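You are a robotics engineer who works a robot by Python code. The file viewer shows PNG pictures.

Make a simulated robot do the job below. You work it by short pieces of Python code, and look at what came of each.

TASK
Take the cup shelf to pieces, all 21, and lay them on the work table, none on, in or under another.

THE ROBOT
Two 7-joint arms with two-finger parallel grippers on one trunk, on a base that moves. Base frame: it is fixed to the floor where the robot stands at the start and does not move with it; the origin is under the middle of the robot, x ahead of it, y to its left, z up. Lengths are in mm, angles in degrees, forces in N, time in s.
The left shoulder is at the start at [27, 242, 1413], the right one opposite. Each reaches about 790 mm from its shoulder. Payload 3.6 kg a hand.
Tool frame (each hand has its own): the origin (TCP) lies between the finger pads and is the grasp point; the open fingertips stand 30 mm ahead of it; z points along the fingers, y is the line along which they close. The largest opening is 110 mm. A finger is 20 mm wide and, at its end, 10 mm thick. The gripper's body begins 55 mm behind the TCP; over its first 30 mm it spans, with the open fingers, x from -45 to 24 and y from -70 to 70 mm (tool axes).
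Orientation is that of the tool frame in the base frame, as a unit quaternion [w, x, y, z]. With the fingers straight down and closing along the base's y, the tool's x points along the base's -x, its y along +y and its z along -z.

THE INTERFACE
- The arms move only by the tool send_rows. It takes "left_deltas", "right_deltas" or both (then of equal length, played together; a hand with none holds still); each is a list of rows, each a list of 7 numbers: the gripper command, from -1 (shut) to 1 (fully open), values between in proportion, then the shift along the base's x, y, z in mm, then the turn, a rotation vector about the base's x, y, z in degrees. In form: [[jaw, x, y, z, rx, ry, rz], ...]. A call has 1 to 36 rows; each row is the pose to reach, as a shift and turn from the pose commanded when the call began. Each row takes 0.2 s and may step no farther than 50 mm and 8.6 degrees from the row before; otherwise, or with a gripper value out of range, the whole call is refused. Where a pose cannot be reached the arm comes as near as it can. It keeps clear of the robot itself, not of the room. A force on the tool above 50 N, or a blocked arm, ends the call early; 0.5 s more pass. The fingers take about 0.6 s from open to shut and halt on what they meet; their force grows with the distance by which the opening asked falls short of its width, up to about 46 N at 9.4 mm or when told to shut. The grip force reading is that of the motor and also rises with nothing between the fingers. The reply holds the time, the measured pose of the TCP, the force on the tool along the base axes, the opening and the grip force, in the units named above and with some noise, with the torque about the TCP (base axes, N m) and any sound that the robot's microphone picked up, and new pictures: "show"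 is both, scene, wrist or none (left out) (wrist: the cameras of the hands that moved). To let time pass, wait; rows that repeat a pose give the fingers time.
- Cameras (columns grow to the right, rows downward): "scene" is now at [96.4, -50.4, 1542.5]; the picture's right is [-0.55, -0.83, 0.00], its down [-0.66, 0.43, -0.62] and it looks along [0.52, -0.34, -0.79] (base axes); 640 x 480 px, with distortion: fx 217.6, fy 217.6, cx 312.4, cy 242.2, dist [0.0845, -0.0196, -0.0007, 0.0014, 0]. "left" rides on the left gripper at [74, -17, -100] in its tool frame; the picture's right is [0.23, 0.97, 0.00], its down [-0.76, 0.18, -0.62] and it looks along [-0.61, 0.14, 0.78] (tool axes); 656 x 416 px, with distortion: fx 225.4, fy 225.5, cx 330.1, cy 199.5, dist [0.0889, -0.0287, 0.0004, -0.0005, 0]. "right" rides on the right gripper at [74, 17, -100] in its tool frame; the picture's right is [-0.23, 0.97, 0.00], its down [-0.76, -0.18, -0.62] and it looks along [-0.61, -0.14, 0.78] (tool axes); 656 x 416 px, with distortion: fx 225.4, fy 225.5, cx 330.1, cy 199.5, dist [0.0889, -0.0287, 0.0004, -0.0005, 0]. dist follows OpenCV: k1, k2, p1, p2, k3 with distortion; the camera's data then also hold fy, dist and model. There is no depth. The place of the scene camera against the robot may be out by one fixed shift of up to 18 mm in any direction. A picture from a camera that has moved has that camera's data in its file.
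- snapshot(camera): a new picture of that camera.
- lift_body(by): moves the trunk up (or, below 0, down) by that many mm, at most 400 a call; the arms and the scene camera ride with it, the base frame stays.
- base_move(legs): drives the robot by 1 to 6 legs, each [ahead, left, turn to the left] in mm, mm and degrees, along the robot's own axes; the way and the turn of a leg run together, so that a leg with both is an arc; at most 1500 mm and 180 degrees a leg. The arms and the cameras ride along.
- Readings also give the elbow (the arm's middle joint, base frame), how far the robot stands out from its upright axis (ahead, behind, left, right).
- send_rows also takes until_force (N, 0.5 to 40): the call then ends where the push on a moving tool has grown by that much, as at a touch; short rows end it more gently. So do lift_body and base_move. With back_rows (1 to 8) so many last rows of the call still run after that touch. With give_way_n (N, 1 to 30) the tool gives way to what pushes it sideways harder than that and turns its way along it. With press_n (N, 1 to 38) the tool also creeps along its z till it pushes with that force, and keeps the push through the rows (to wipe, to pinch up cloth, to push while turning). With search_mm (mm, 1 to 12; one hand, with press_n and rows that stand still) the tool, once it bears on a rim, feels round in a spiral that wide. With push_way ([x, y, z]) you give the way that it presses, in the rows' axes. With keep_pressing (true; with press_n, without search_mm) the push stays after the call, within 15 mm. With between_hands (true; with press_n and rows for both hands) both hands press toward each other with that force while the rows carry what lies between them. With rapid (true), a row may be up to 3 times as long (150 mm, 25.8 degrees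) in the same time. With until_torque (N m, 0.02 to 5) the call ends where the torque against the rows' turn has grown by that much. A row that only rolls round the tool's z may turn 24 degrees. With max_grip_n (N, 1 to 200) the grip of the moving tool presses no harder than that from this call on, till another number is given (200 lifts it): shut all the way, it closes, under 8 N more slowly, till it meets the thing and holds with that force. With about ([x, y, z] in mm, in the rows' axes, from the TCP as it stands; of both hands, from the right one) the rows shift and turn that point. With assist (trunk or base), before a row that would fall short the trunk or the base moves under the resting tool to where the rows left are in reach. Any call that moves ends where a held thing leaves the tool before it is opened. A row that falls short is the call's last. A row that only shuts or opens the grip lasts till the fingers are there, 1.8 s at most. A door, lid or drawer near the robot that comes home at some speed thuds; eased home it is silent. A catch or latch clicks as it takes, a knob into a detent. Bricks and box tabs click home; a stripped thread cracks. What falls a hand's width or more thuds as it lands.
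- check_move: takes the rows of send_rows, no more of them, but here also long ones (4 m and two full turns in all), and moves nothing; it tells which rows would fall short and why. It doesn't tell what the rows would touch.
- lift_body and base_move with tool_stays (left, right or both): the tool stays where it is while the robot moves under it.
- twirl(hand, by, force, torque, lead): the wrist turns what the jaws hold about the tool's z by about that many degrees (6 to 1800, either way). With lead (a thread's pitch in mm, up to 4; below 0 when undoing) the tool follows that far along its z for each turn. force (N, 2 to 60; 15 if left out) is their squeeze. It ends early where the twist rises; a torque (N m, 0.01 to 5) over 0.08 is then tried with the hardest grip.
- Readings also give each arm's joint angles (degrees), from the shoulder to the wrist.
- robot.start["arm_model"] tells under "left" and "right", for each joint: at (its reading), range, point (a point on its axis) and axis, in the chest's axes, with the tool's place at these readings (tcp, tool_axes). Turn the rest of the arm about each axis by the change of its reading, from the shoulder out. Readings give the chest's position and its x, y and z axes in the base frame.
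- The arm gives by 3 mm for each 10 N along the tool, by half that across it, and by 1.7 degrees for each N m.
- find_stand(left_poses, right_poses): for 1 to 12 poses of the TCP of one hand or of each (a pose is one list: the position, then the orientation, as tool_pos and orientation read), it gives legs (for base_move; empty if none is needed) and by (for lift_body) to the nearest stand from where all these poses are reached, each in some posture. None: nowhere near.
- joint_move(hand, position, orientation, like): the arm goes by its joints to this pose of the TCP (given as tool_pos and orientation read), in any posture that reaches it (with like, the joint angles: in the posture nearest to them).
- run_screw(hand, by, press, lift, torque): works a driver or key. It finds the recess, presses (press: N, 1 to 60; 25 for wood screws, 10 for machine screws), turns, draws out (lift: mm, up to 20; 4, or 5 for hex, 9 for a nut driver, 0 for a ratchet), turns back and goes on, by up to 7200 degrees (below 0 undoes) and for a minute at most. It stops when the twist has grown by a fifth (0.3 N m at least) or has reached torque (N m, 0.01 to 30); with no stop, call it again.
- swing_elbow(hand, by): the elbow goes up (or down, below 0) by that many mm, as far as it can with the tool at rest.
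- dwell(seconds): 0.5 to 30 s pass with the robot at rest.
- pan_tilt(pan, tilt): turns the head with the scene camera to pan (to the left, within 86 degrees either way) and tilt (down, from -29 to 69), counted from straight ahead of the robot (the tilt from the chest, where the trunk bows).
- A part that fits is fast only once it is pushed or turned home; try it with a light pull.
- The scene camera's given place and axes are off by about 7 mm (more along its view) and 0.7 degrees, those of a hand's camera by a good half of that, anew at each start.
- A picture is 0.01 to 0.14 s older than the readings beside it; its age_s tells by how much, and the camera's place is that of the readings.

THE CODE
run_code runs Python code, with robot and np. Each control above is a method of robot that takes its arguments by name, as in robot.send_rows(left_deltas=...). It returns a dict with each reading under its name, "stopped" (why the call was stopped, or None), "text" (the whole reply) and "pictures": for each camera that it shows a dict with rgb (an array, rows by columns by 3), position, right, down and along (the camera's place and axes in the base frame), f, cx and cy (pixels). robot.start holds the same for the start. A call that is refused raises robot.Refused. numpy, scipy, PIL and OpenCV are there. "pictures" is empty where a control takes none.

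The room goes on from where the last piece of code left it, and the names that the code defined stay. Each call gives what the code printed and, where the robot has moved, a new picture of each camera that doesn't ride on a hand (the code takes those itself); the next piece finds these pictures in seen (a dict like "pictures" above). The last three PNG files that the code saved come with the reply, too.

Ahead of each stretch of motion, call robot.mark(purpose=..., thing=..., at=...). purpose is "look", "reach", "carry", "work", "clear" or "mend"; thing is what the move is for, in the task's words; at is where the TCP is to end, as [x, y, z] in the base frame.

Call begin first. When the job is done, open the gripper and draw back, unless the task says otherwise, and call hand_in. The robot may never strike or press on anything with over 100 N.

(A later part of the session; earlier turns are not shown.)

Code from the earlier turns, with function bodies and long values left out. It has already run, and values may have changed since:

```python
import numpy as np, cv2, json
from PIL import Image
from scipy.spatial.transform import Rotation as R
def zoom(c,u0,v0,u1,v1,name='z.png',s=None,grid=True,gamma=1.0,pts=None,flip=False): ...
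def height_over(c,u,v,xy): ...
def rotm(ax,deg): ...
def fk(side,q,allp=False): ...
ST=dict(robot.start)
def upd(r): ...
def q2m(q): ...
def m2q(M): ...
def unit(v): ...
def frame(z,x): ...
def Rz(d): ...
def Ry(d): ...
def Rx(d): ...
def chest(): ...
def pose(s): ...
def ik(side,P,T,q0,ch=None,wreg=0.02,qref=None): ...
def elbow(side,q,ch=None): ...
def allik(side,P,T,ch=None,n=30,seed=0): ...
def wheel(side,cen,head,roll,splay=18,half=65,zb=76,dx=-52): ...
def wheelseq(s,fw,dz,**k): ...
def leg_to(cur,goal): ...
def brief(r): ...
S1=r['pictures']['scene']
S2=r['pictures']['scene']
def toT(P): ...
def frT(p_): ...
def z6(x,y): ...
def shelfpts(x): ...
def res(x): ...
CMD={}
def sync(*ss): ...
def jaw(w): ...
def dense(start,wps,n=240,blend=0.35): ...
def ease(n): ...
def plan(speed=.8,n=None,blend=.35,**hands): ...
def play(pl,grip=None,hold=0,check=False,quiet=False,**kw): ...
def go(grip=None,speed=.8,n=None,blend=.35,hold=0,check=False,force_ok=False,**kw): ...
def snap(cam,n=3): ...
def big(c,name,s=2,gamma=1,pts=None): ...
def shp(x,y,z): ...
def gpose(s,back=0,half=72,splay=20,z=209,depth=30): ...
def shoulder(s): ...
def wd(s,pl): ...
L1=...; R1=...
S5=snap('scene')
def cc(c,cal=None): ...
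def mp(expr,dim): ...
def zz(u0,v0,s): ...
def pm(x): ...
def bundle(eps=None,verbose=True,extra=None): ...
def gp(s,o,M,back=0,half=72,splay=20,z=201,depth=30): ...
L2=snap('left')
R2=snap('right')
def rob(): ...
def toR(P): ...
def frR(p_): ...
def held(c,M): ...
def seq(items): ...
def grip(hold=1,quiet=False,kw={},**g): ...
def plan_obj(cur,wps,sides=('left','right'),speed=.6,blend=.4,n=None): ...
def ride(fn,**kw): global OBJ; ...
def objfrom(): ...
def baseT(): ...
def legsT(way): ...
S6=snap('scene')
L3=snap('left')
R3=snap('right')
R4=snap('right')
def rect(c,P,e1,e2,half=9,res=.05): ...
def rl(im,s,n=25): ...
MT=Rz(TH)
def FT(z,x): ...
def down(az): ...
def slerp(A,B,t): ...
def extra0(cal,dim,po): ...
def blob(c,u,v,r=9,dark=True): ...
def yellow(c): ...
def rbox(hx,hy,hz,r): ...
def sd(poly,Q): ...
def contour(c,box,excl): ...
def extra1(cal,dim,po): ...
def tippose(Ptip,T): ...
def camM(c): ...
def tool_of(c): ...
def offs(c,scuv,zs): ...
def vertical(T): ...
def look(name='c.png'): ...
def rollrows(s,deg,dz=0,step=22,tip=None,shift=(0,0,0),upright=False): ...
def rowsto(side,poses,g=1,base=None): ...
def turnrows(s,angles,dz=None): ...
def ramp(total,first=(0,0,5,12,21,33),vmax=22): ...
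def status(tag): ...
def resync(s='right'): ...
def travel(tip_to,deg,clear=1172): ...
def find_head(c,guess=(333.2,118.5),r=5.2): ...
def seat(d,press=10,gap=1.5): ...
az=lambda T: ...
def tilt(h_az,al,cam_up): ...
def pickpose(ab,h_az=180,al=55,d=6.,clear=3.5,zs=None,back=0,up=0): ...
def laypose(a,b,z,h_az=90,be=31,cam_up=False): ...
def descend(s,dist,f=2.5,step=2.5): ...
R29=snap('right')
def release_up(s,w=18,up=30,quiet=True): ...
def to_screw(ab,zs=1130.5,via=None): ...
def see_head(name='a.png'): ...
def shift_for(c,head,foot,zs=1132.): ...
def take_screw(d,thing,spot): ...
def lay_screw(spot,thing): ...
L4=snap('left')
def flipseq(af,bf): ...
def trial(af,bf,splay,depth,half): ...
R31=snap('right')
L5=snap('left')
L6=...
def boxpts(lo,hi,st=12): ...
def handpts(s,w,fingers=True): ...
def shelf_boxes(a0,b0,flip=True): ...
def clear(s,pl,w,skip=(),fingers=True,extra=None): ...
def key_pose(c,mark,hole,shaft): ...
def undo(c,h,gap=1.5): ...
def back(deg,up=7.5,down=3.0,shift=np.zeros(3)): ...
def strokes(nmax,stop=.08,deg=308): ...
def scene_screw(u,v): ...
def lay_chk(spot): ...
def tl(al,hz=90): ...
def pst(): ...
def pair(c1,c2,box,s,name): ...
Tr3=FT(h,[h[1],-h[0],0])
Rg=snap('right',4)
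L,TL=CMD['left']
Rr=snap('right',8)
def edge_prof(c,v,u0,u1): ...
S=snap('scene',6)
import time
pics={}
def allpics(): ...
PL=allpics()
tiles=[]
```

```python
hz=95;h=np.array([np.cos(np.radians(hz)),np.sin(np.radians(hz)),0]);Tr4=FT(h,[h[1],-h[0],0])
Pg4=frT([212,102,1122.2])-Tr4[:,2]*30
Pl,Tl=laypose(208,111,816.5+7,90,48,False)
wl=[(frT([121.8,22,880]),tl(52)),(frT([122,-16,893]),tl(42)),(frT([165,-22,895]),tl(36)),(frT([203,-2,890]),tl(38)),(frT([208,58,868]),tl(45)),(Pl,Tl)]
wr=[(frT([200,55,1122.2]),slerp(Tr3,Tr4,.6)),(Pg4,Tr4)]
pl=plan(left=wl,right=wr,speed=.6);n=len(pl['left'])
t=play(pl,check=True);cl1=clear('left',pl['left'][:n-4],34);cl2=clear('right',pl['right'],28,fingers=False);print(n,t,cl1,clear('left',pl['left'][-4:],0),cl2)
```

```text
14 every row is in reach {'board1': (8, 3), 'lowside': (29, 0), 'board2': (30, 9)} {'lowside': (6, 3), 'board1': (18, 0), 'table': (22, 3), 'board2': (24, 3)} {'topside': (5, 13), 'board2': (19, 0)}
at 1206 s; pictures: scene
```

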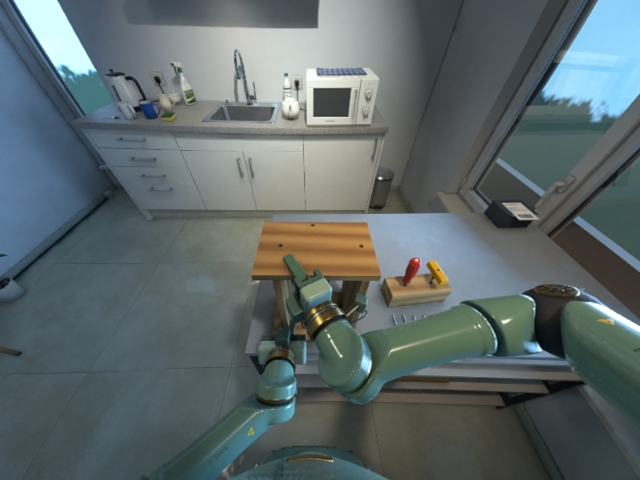

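```python
robot.mark(purpose='mend',thing='top side (grip anew at its middle), lower side (hold down)',at=list(Pg4))
r=grip(left=jaw(34),right=jaw(28),quiet=True)
r=play(pl,grip={'left':[jaw(34)]*(n-7)+[jaw(22),jaw(10),-1]},hold=1,quiet=True);Tr=Tr4;pst()
r=descend('left',12,f=4,step=2);assert r['stopped']
r=upd(robot.send_rows(left_deltas=[[-1,0,0,0,0,0,0]]*4,press_n=37,push_way=[0,0,-1],keep_pressing=True));pst()
r=grip(right=-1,quiet=True);pst()
Rg=snap('right',6);big(cc(Rg),'a.png',gamma=.7);Lg=snap('left',6)
```

```text
R [ 215.07   72.1  1122.1 ] rot [0.04 0.67 0.01] F [0.72 0.41 0.4 ] M [ 0.02 -0.    0.  ] w 27.8 | L [207.92  95.44 848.9 ] [ 0.22 -0.04 -0.5 ] cmd [ 214.61   72.11 1122.2 ]
t=1212.4 stopped=stopped in row 6 (left hand): the force on the tool changed by as much as was asked; the commanded pose now lies on the row's line, as far along as the tool got
L p=[584.9, -684.1, 843.0] F=[-0.3, 0.2, 0.8] M=[0.01, -0.03, 0.0] w=0.1 g=34.2 q=[17, -5, -52, 68, -19, -65, 86]
R p=[583.3, -709.7, 1122.1] F=[-0.3, 0.3, 0.7] M=[0.0, 0.02, 0.01] w=27.8 g=0.1 q=[48, 22, -92, 118, -10, -110, 33]
left joints allow a turn about the tool's z of: [330.0, 0.0]
stops so far: 1, the hardest at 53 N
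stopped in row 6 (left hand): the force on the tool changed by as much as was asked; the commanded pose now lies on the row's line, as far along as the tool got
R [ 215.75   69.28 1122.6 ] rot [ 0.38  0.64 -0.07] F [ 0.4  -0.31 -1.2 ] M [ 0.01 -0.02 -0.03] w 27.8 | L [212.36  96.66 842.1 ] [-1.13 -1.56 36.2 ] cmd [ 214.61   72.11 1122.2 ]
R [ 215.31   70.51 1122.4 ] rot [-0.17  0.05  0.09] F [ 0.63 -4.18  0.5 ] M [-0.19 -0.22  0.02] w 16.0 | L [212.36  96.66 842.  ] [ 0.94  0.36 35.9 ] cmd [ 214.61   72.11 1122.2 ]
at 1215 s; pictures: scene, a.png
```

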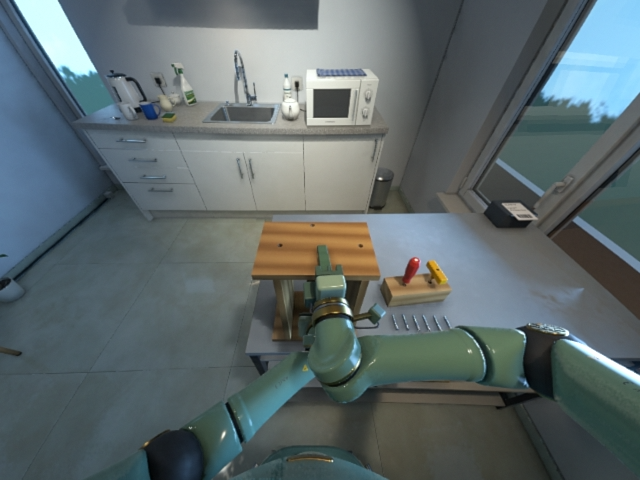

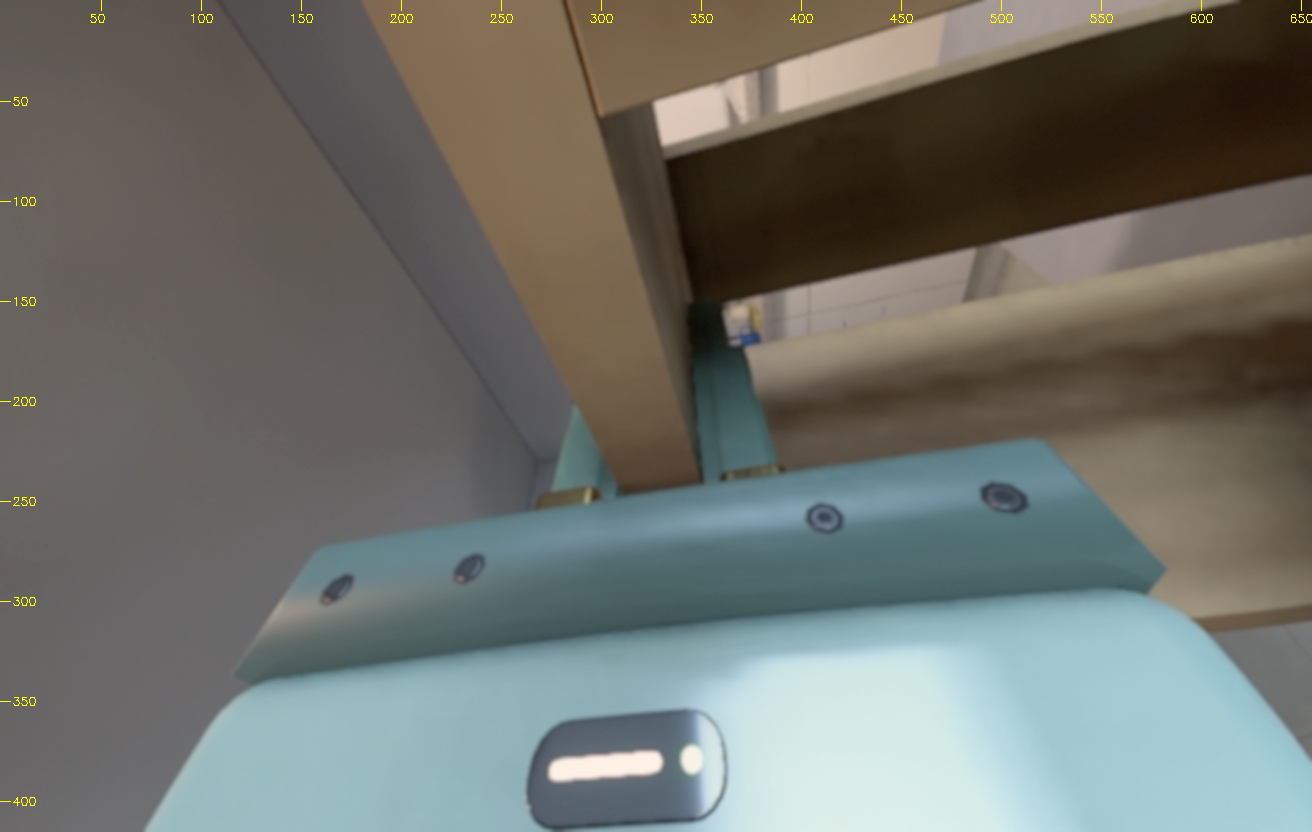

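```python
robot.mark(purpose='work',thing='top side (pull it off its dowels)',at=list(Pg4+[0,0,25]))
def wrench(): return np.array(ST['right_mean force'])@MT,np.array(ST['right_torque'])@MT
def line():
    F,M=wrench();p_=toT(pose('right')[0]);return np.array([p_[0]-M[1]/F[2]*1000,p_[1]+M[0]/F[2]*1000])
P,T=CMD['right']
r=play({'right':[(P+[0,0,9.5*t],rotm(MT[:,0],3.6*t)@T) for t in(.15,.35,.55,.75,.9,1,1,1)]},quiet=True);pst();print(wrench(),line())
def servo(target,Fz=46.5,n=4):
    for i in range(n):
        F,M=wrench();p_=toT(pose('right')[0]);P,T=CMD['right']
        Mt=np.array([-(target[1]-p_[1])*Fz/1000,(target[0]-p_[0])*Fz/1000,0]);e=M-Mt
        dr=np.clip(e/.55,-.9,.9);dp=np.array([F[0]/8,F[1]/8,np.clip((Fz+F[2])/6.5,-1,.9)])
        r=play({'right':[(P+MT@dp,R.from_rotvec(np.radians(MT@dr)).as_matrix()@T)]*3},quiet=True)
        F,M=wrench();print(F.round(1),M,line().round(0),'z',pose('right')[0][2],'L',ST['left_force'][2],ST['right_gripper_width'],r['stopped'])
        if r['stopped'] or F[2]>-25: return True
    return False
done=ST['right_force'][2]>-22 or servo((213,118),n=6)
Rr=snap('right',6);pair(Rg,Rr,(275,0,345,100),9,'a.png')
```

```text
R [ 215.31   70.51 1122.5 ] rot [0.   0.   0.01] F [ -0.34  -4.04 -21.  ] M [-1.38 -0.07 -0.12] w 16.0 | L [212.47  97.01 842.  ] [ 0.08 -0.29 37.7 ] cmd [ 214.61   72.11 1131.7 ]
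(array([  0.59,  -4.12, -20.63]), array([-1.38, -0.07, -0.12])) [211.95 137.46]
at 1216 s; pictures: scene, a.png
```

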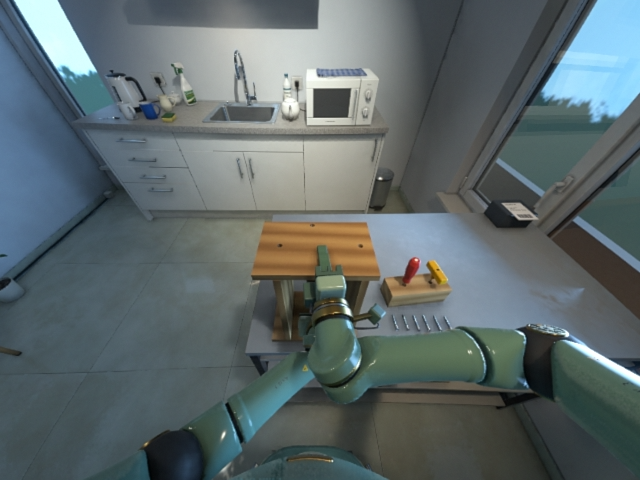

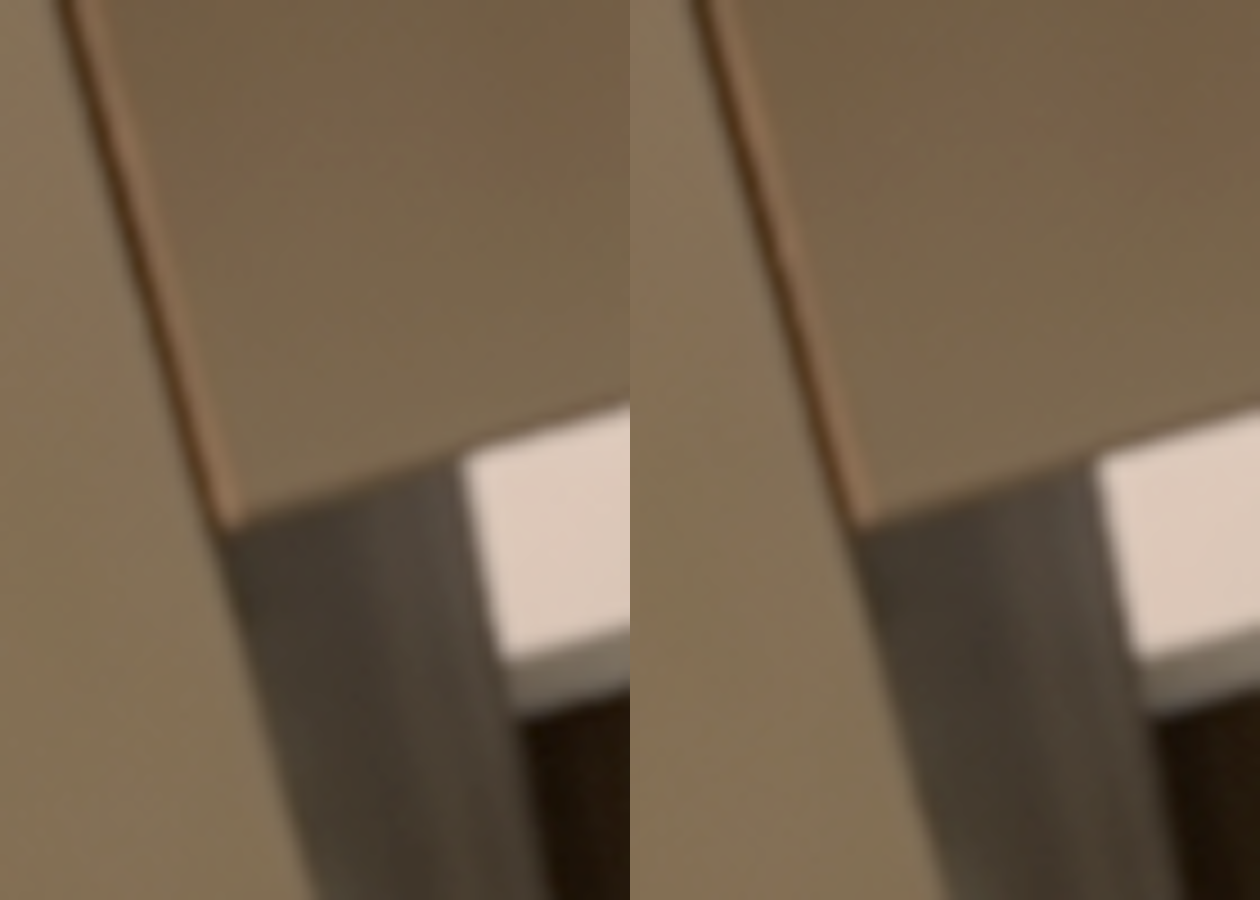

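```python
P,T=CMD['right']
r=play({'right':[(P+MT@np.array([0,-1.*t,4.5*t]),rotm(MT[:,0],.6*t)@T) for t in(.3,.65,1,1,1)]},quiet=True);print(wrench(),line())
done=ST['right_force'][2]>-18 or servo((213,118),n=8)
Rr=snap('right',6);pair(Rg,Rr,(275,0,345,100),9,'a.png')
```

```text
(array([ -1.49,  -2.61, -35.18]), array([-1.51, -0.03, -0.18])) [214.62 113.36]
[  1.4  -2.4 -37.9] [-2.07 -0.07  0.09] [213. 125.] z 1122.5 L 38.5 16.1 None
[ -0.   -0.6 -49.8] [-0.38 -0.04  0.04] [215.  77.] z 1122.7 L 1.0 16.0 stopped in row 3 (right hand): the force on the tool passed its limit at 51 N (the readings are from after the stop); the commanded pose is now the measured one
at 1219 s; hardest force stop 51 N; pictures: scene, a.png
```

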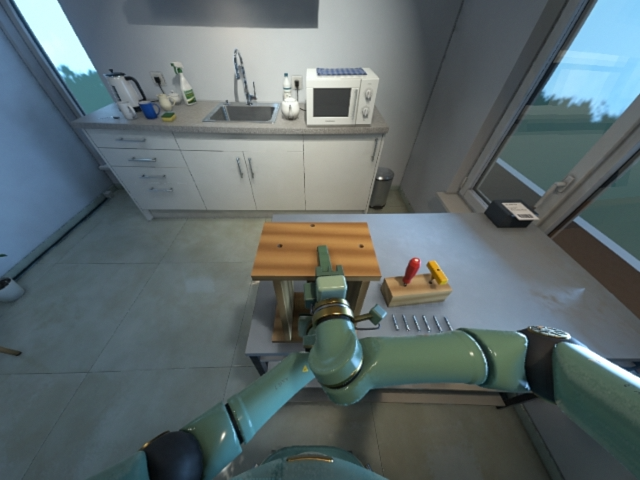

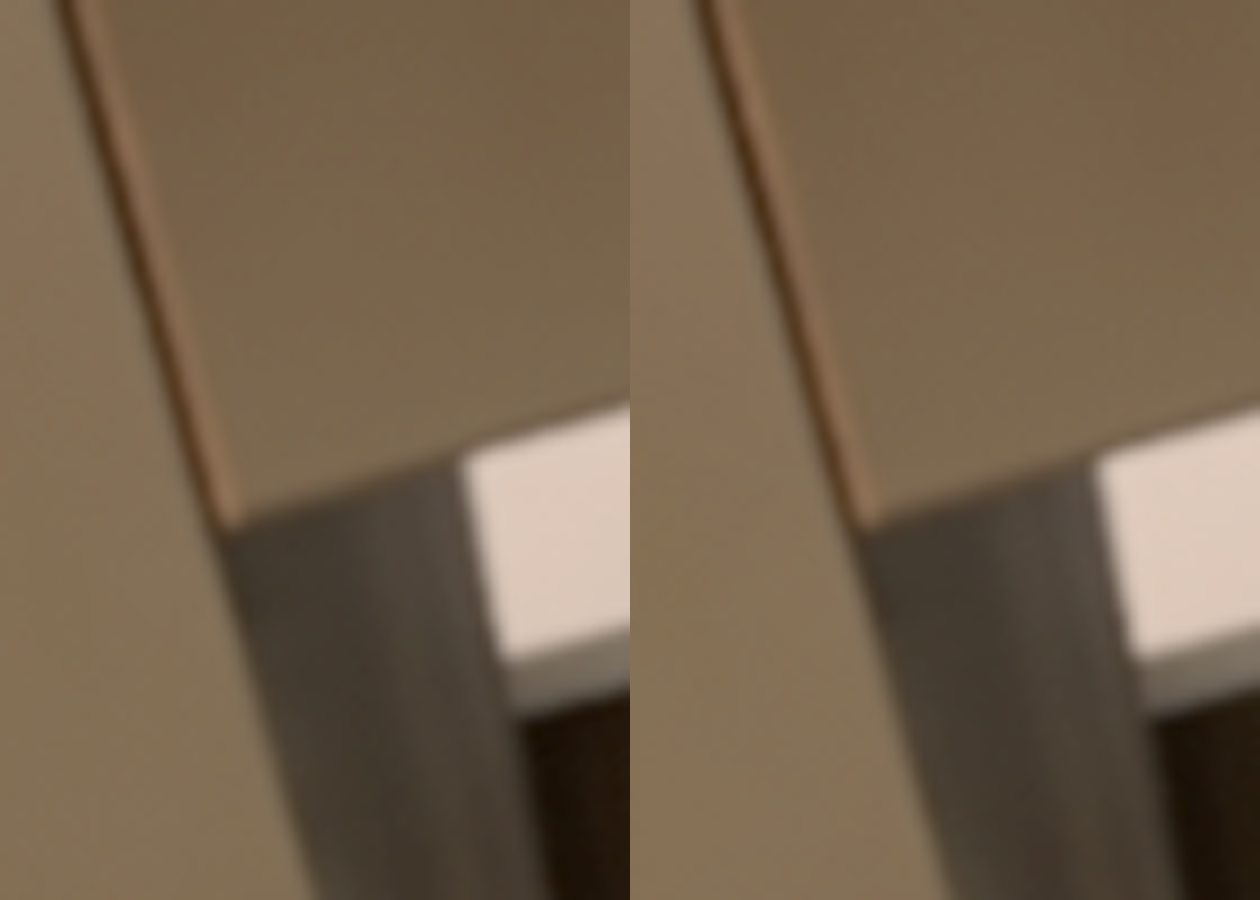

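```python
sync('left','right');pst()
P,T=CMD['right'];L,TL=CMD['left'];Pz=P.copy();Tz=T.copy();Lz=L.copy()
def both(dr,dl,rot=0,n=1,**kw):
    P,T=CMD['right'];L,TL=CMD['left']
    r=play({'right':[(P+[0,0,dr],rotm(MT[:,0],rot)@T)]*n,'left':[(L-[0,0,dl],TL)]*n},quiet=True,**kw)
    print(r['clock'],'cmd',round(CMD['right'][0][2]-Pz[2],1),round(Lz[2]-CMD['left'][0][2],1),'R',(np.array(ST['right_force'])@MT).round(1),np.array(ST['right_torque'])@MT,'z',pose('right')[0][2],'L',(np.array(ST['left_force'])@MT).round(1),r['stopped'])
    return r
r=both(8,8,2.0)
r=both(0,0,0,2)
```

```text
R [ 216.26   69.32 1122.7 ] rot [-0.43  0.09  0.18] F [-0.23 -2.55 -6.6 ] M [-0.38 -0.04  0.04] w 16.0 | L [212.35  98.94 844.2 ] [ 0.75 -0.1   1.  ] cmd [ 216.26   69.32 1122.7 ]
1219.8 cmd 8.0 8.0 R [  0.2  -0.6 -26.6] [-1.13  0.03 -0.07] z 1123.1 L [ 0.   0.6 20. ] None
1220.2 cmd 8.0 8.0 R [  0.5  -0.5 -28.6] [-1.19  0.03 -0.01] z 1123.2 L [ 0.6  0.2 20.1] None
at 1220 s; pictures: scene
```

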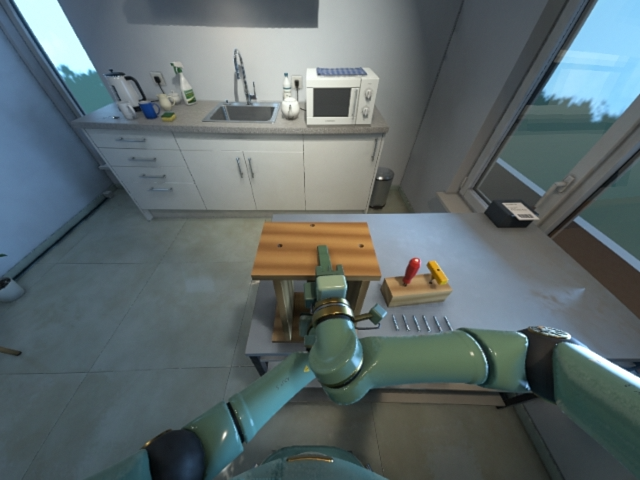

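```python
P,T=CMD['right'];L,TL=CMD['left'];T2=rotm(MT[:,0],2.5)@T
r=play({'right':[(P+[0,0,16.5],T2),(P+[0,0,16.5],T2),(P+[0,0,4],T)],'left':[(L-[0,0,13],TL),(L-[0,0,13],TL),(L-[0,0,3],TL)]});pst()
Rr=snap('right',6);pair(Rg,Rr,(275,0,345,100),9,'a.png');big(cc(Rr),'c.png',gamma=.7)
Ll=snap('left',3);big(cc(Ll),'b.png',gamma=.6)
```

```text
t=1221.0 stopped=stopped in row 2 (right hand): the force on the tool passed its limit at 53 N (the readings are from after the stop); the commanded pose is now the measured one
L p=[594.1, -681.8, 843.2] F=[-0.3, -0.4, 0.8] M=[-0.03, 0.01, 0.01] w=0.1 g=33.8 q=[17, -6, -52, 65, -26, -60, 91]
R p=[583.1, -713.3, 1124.1] F=[-1.9, -1.3, -11.1] M=[-0.54, 0.11, 0.02] w=16.0 g=46.4 q=[46, 22, -90, 120, -10, -109, 30]
left joints allow a turn about the tool's z of: [330.0, 0.0]
right joints allow a turn about the tool's z of: [200.0, -290.0]
stops so far: 3, the hardest at 53 N
stopped in row 2 (right hand): the force on the tool passed its limit at 53 N (the readings are from after the stop); the commanded pose is now the measured one
R [ 215.67   68.43 1124.1 ] rot [-1.32  0.01  0.41] F [ -1.49  -1.76 -11.1 ] M [-0.55 -0.04  0.02] w 16.0 | L [217.91 101.72 843.2 ] [-0.18 -0.47  0.8 ] cmd [ 215.67   68.43 1124.1 ]
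at 1221 s; hardest force stop 53 N; pictures: scene, a.png, c.png, b.png
```

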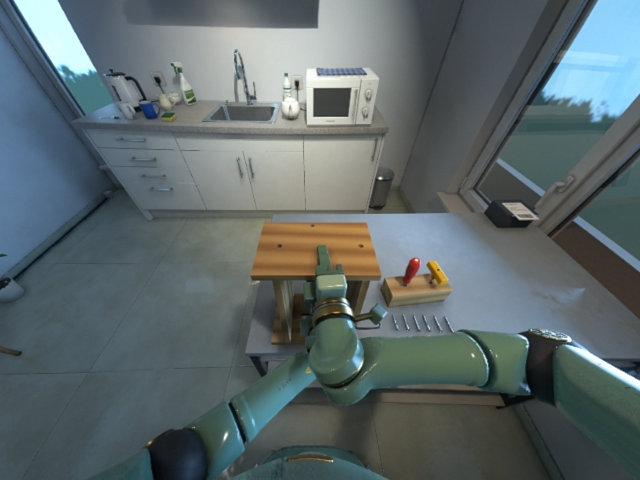

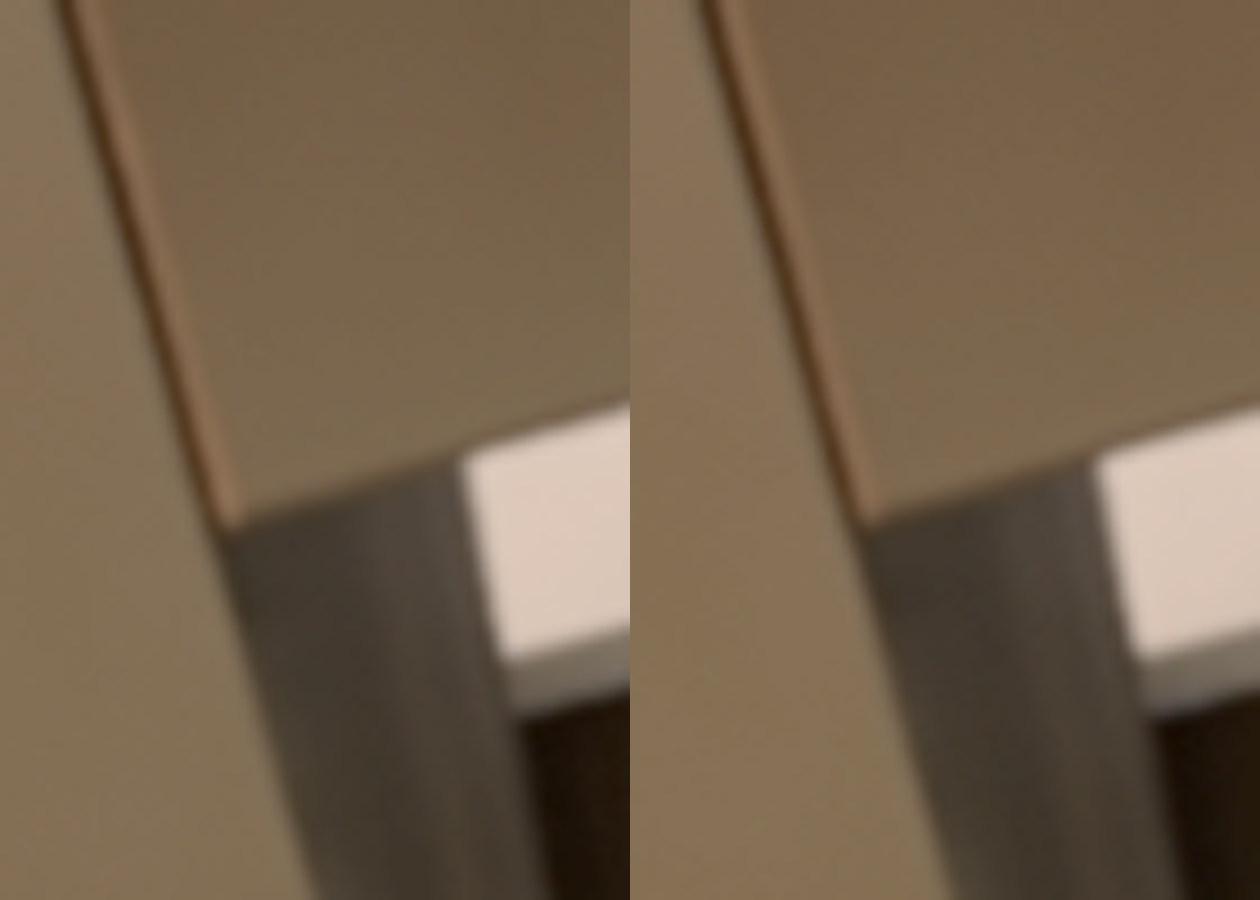

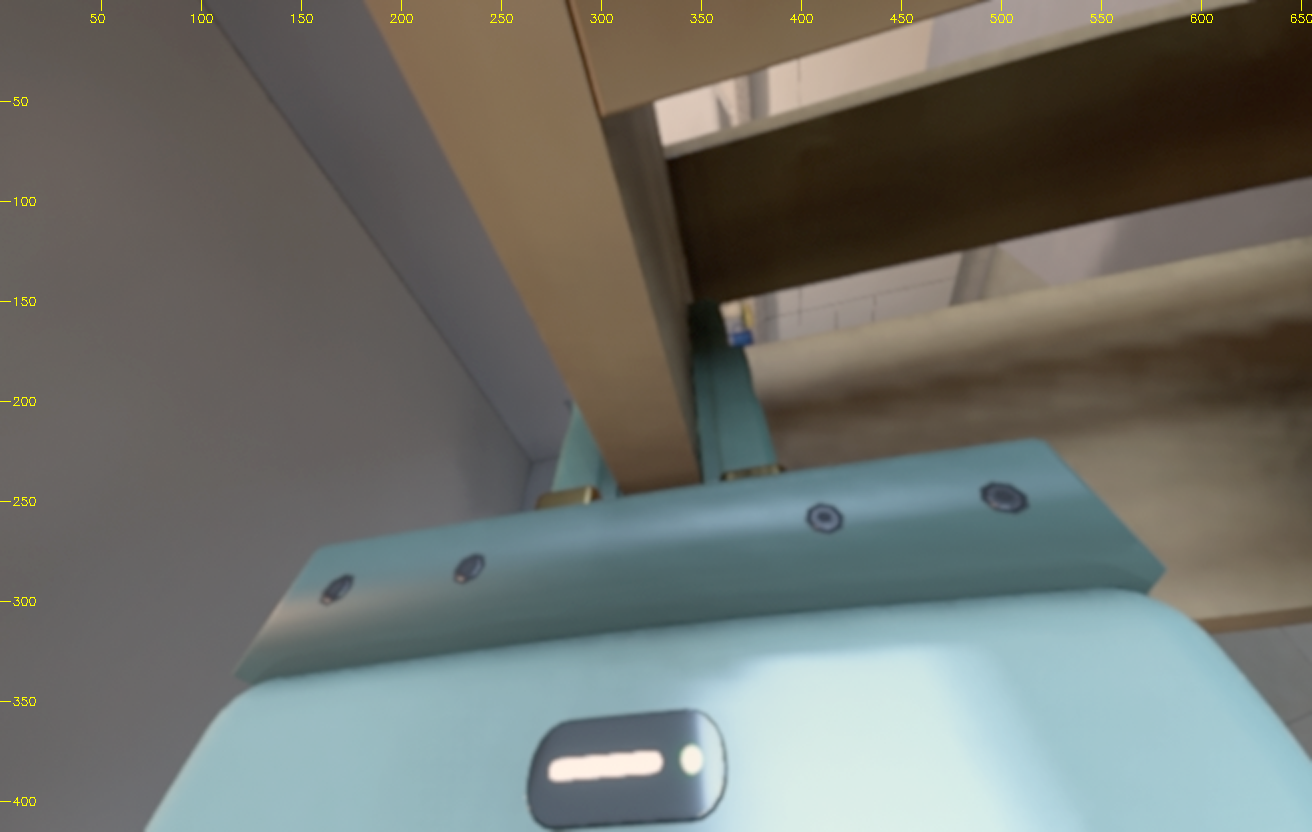

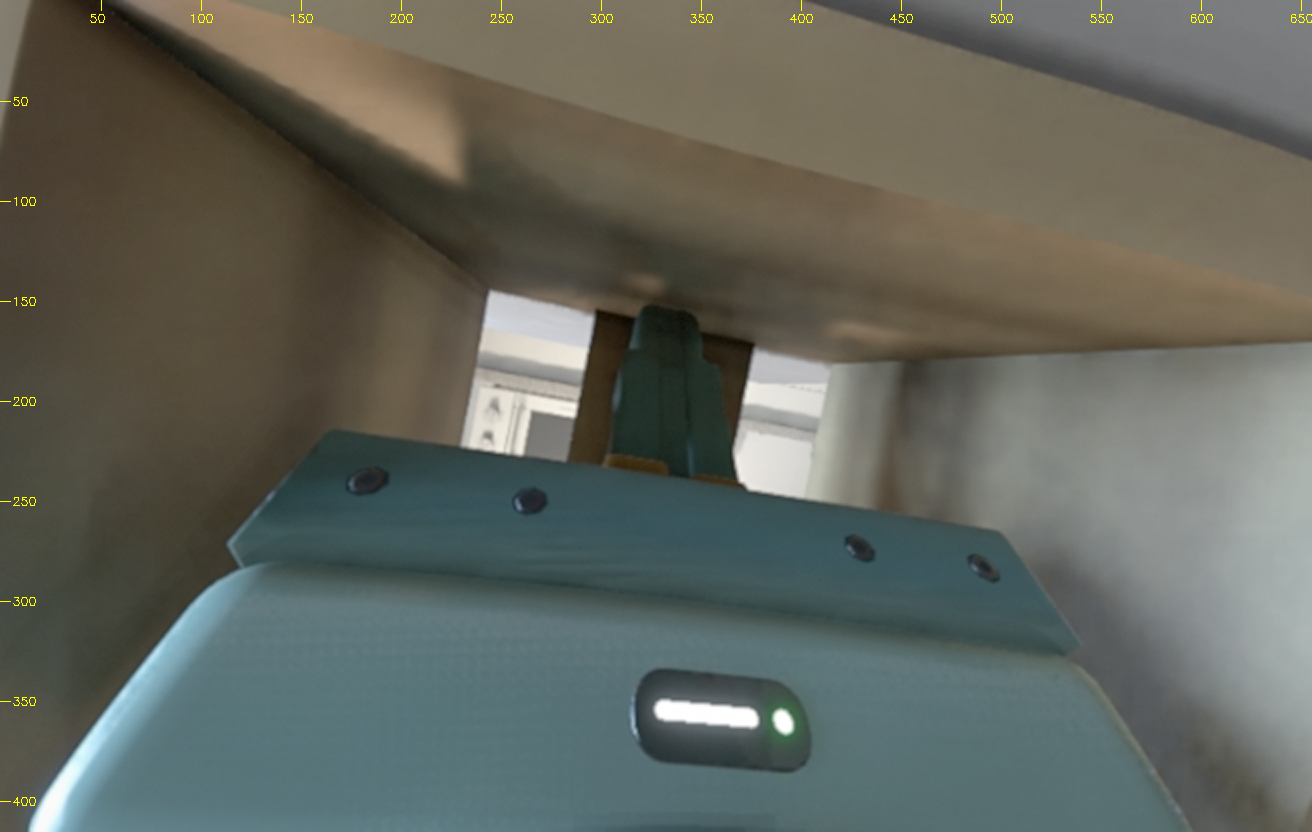

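```python
def tile(items,name,W=800):
    ims=[]
    for c,box,g in items:
        u0,v0,u1,v1=box;im=(255*(c['rgb'][v0:v1,u0:u1]/255.)**g).astype(np.uint8);s=W/(u1-u0)
        ims.append(cv2.resize(im,(W,int((v1-v0)*s)),interpolation=cv2.INTER_CUBIC))
    H=max(i.shape[0] for i in ims);ims=[np.pad(i,((0,H-i.shape[0]),(0,0),(0,0))) for i in ims]
    if len(ims)%2: ims.append(ims[0]*0)
    Image.fromarray(np.vstack([np.hstack(ims[i:i+2]) for i in range(0,len(ims),2)])).save(name)
tile([(S2,(215,200,415,350),.7),(S5,(160,190,360,340),.7),(S6,(250,170,470,320),.7),(S1,(100,210,300,360),.7)],'a.png')
tile([(L1,(0,0,656,300),.6),(R1,(0,0,656,300),.6),(L2,(0,0,656,300),.6),(R2,(0,0,656,300),.6),(L3,(0,0,656,300),.6),(R3,(0,0,656,300),.5)],'b.png')
tile([(R31,(0,0,656,300),.5),(L5,(0,0,656,300),.5),(L6,(0,0,656,300),.5),(R4,(0,0,656,300),.5),(R29,(0,0,656,300),.6),(L4,(0,0,656,300),.6)],'c.png')
```

```text
at 1221 s; pictures: a.png, b.png, c.png
```

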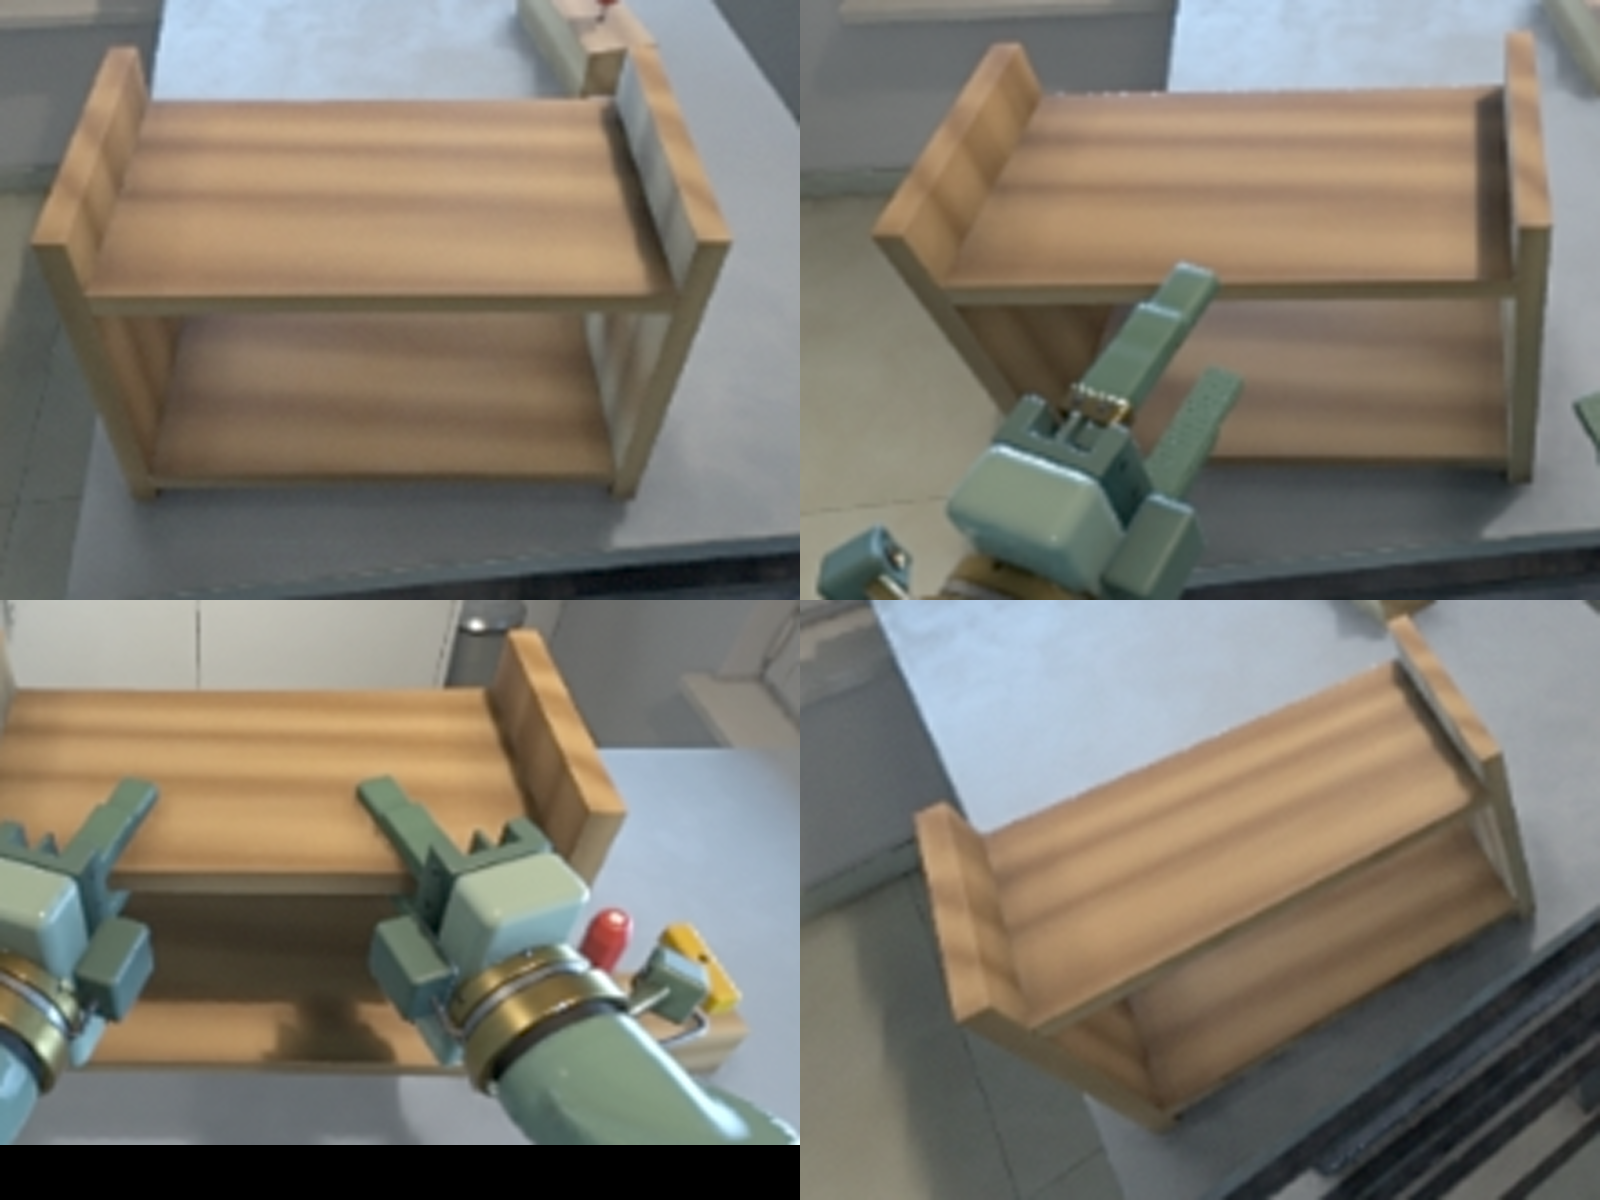

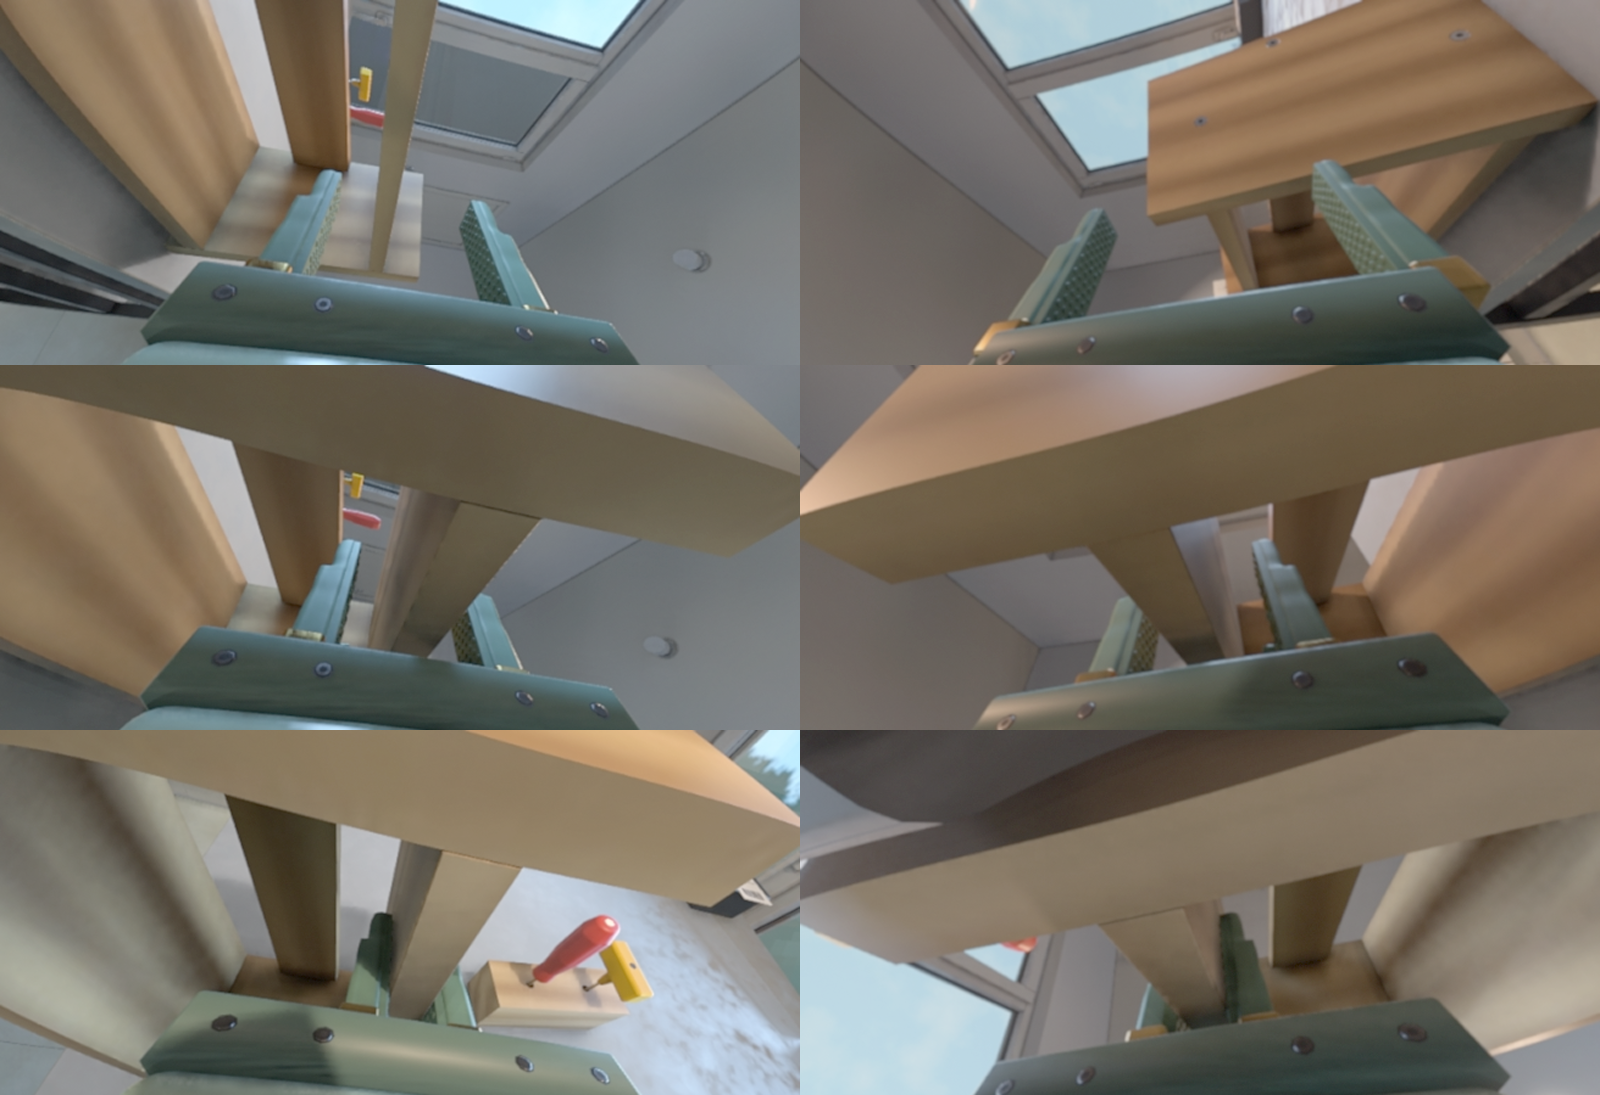

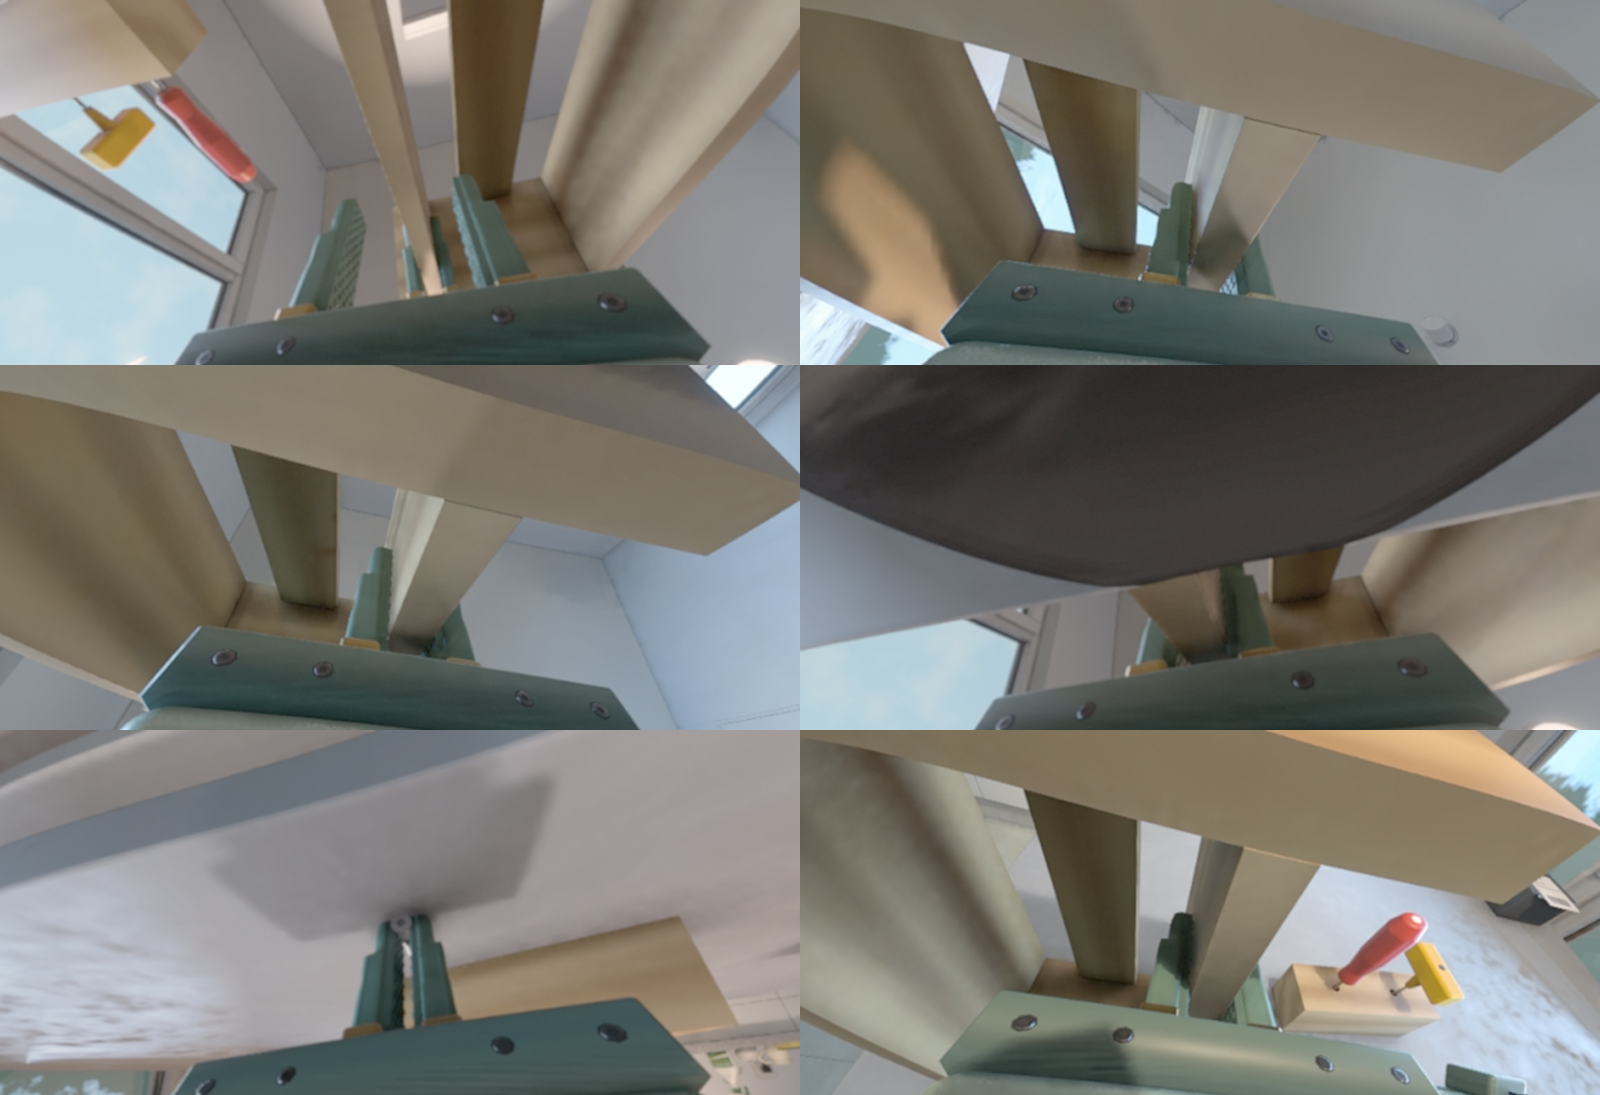

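```python
robot.mark(purpose='work',thing='top side (rock it loose on its dowels)',at=list(frT([215.7,62,1122.3])))
P,T=CMD['right'];Pn=frT([215.7,62,1122.0]);Tn=Rz(.35)@Tr4
r=play({'right':[(P+(Pn-P)*t,slerp(T,Tn,t)) for t in(.3,.7,1,1)]},quiet=True);pst()
r=upd(robot.send_rows(left_deltas=[[-1,0,0,0,0,0,0]]*4,press_n=37,push_way=[0,0,-1],keep_pressing=True));pst()
Rg2=snap('right',6);Lg2=snap('left',6)
P0,T0=CMD['right'];RK=[]
for da in(6.5,-6.5):
    P,T=CMD['right'];Pt=P0+MT@np.array([da,0,3.])
    r=play({'right':[(P+(Pt-P)*t,T) for t in(.25,.6,1,1)]},quiet=True);pst()
    RK.append((snap('right',6),snap('left',6)))
    if r['stopped']:break
pair(RK[0][0],RK[-1][0],(275,0,655,180),2,'a.png')
d=np.abs(RK[0][0]['rgb'].astype(int)-RK[-1][0]['rgb'].astype(int)).max(2);Image.fromarray(cv2.resize(np.clip(d*6,0,255).astype(np.uint8),None,fx=2,fy=2)).save('b.png')
```

```text
R [ 216.18   65.46 1121.8 ] rot [0.   0.   0.01] F [-1.91  3.93 -7.8 ] M [-0.41  0.01  0.07] w 16.0 | L [217.71 102.08 843.2 ] [ 0.26 -0.55  0.3 ] cmd [ 215.7   62.  1122. ]
R [ 216.18   65.46 1121.8 ] rot [0.   0.   0.01] F [-0.79  7.77 -8.1 ] M [-0.45  0.02  0.07] w 16.0 | L [222.15 104.03 841.4 ] [-1.26  0.07 35.2 ] cmd [ 215.7   62.  1122. ]
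R [ 219.46   62.21 1121.2 ] rot [-0.17  0.05  0.91] F [ -9.16   1.63 -17.6 ] M [-0.23  0.12  0.43] w 16.0 | L [220.94 103.9  841.1 ] [ 0.16 -0.58 35.6 ] cmd [ 222.2   62.  1125. ]
R [ 213.44   62.21 1122.  ] rot [ 0.    0.   -0.47] F [  8.38  -1.43 -20.2 ] M [-0.2   0.11 -0.09] w 16.0 | L [223.58 102.97 842.  ] [-1.49 -0.62 35.4 ] cmd [ 209.2   62.  1125. ]
at 1225 s; pictures: scene, a.png, b.png
```

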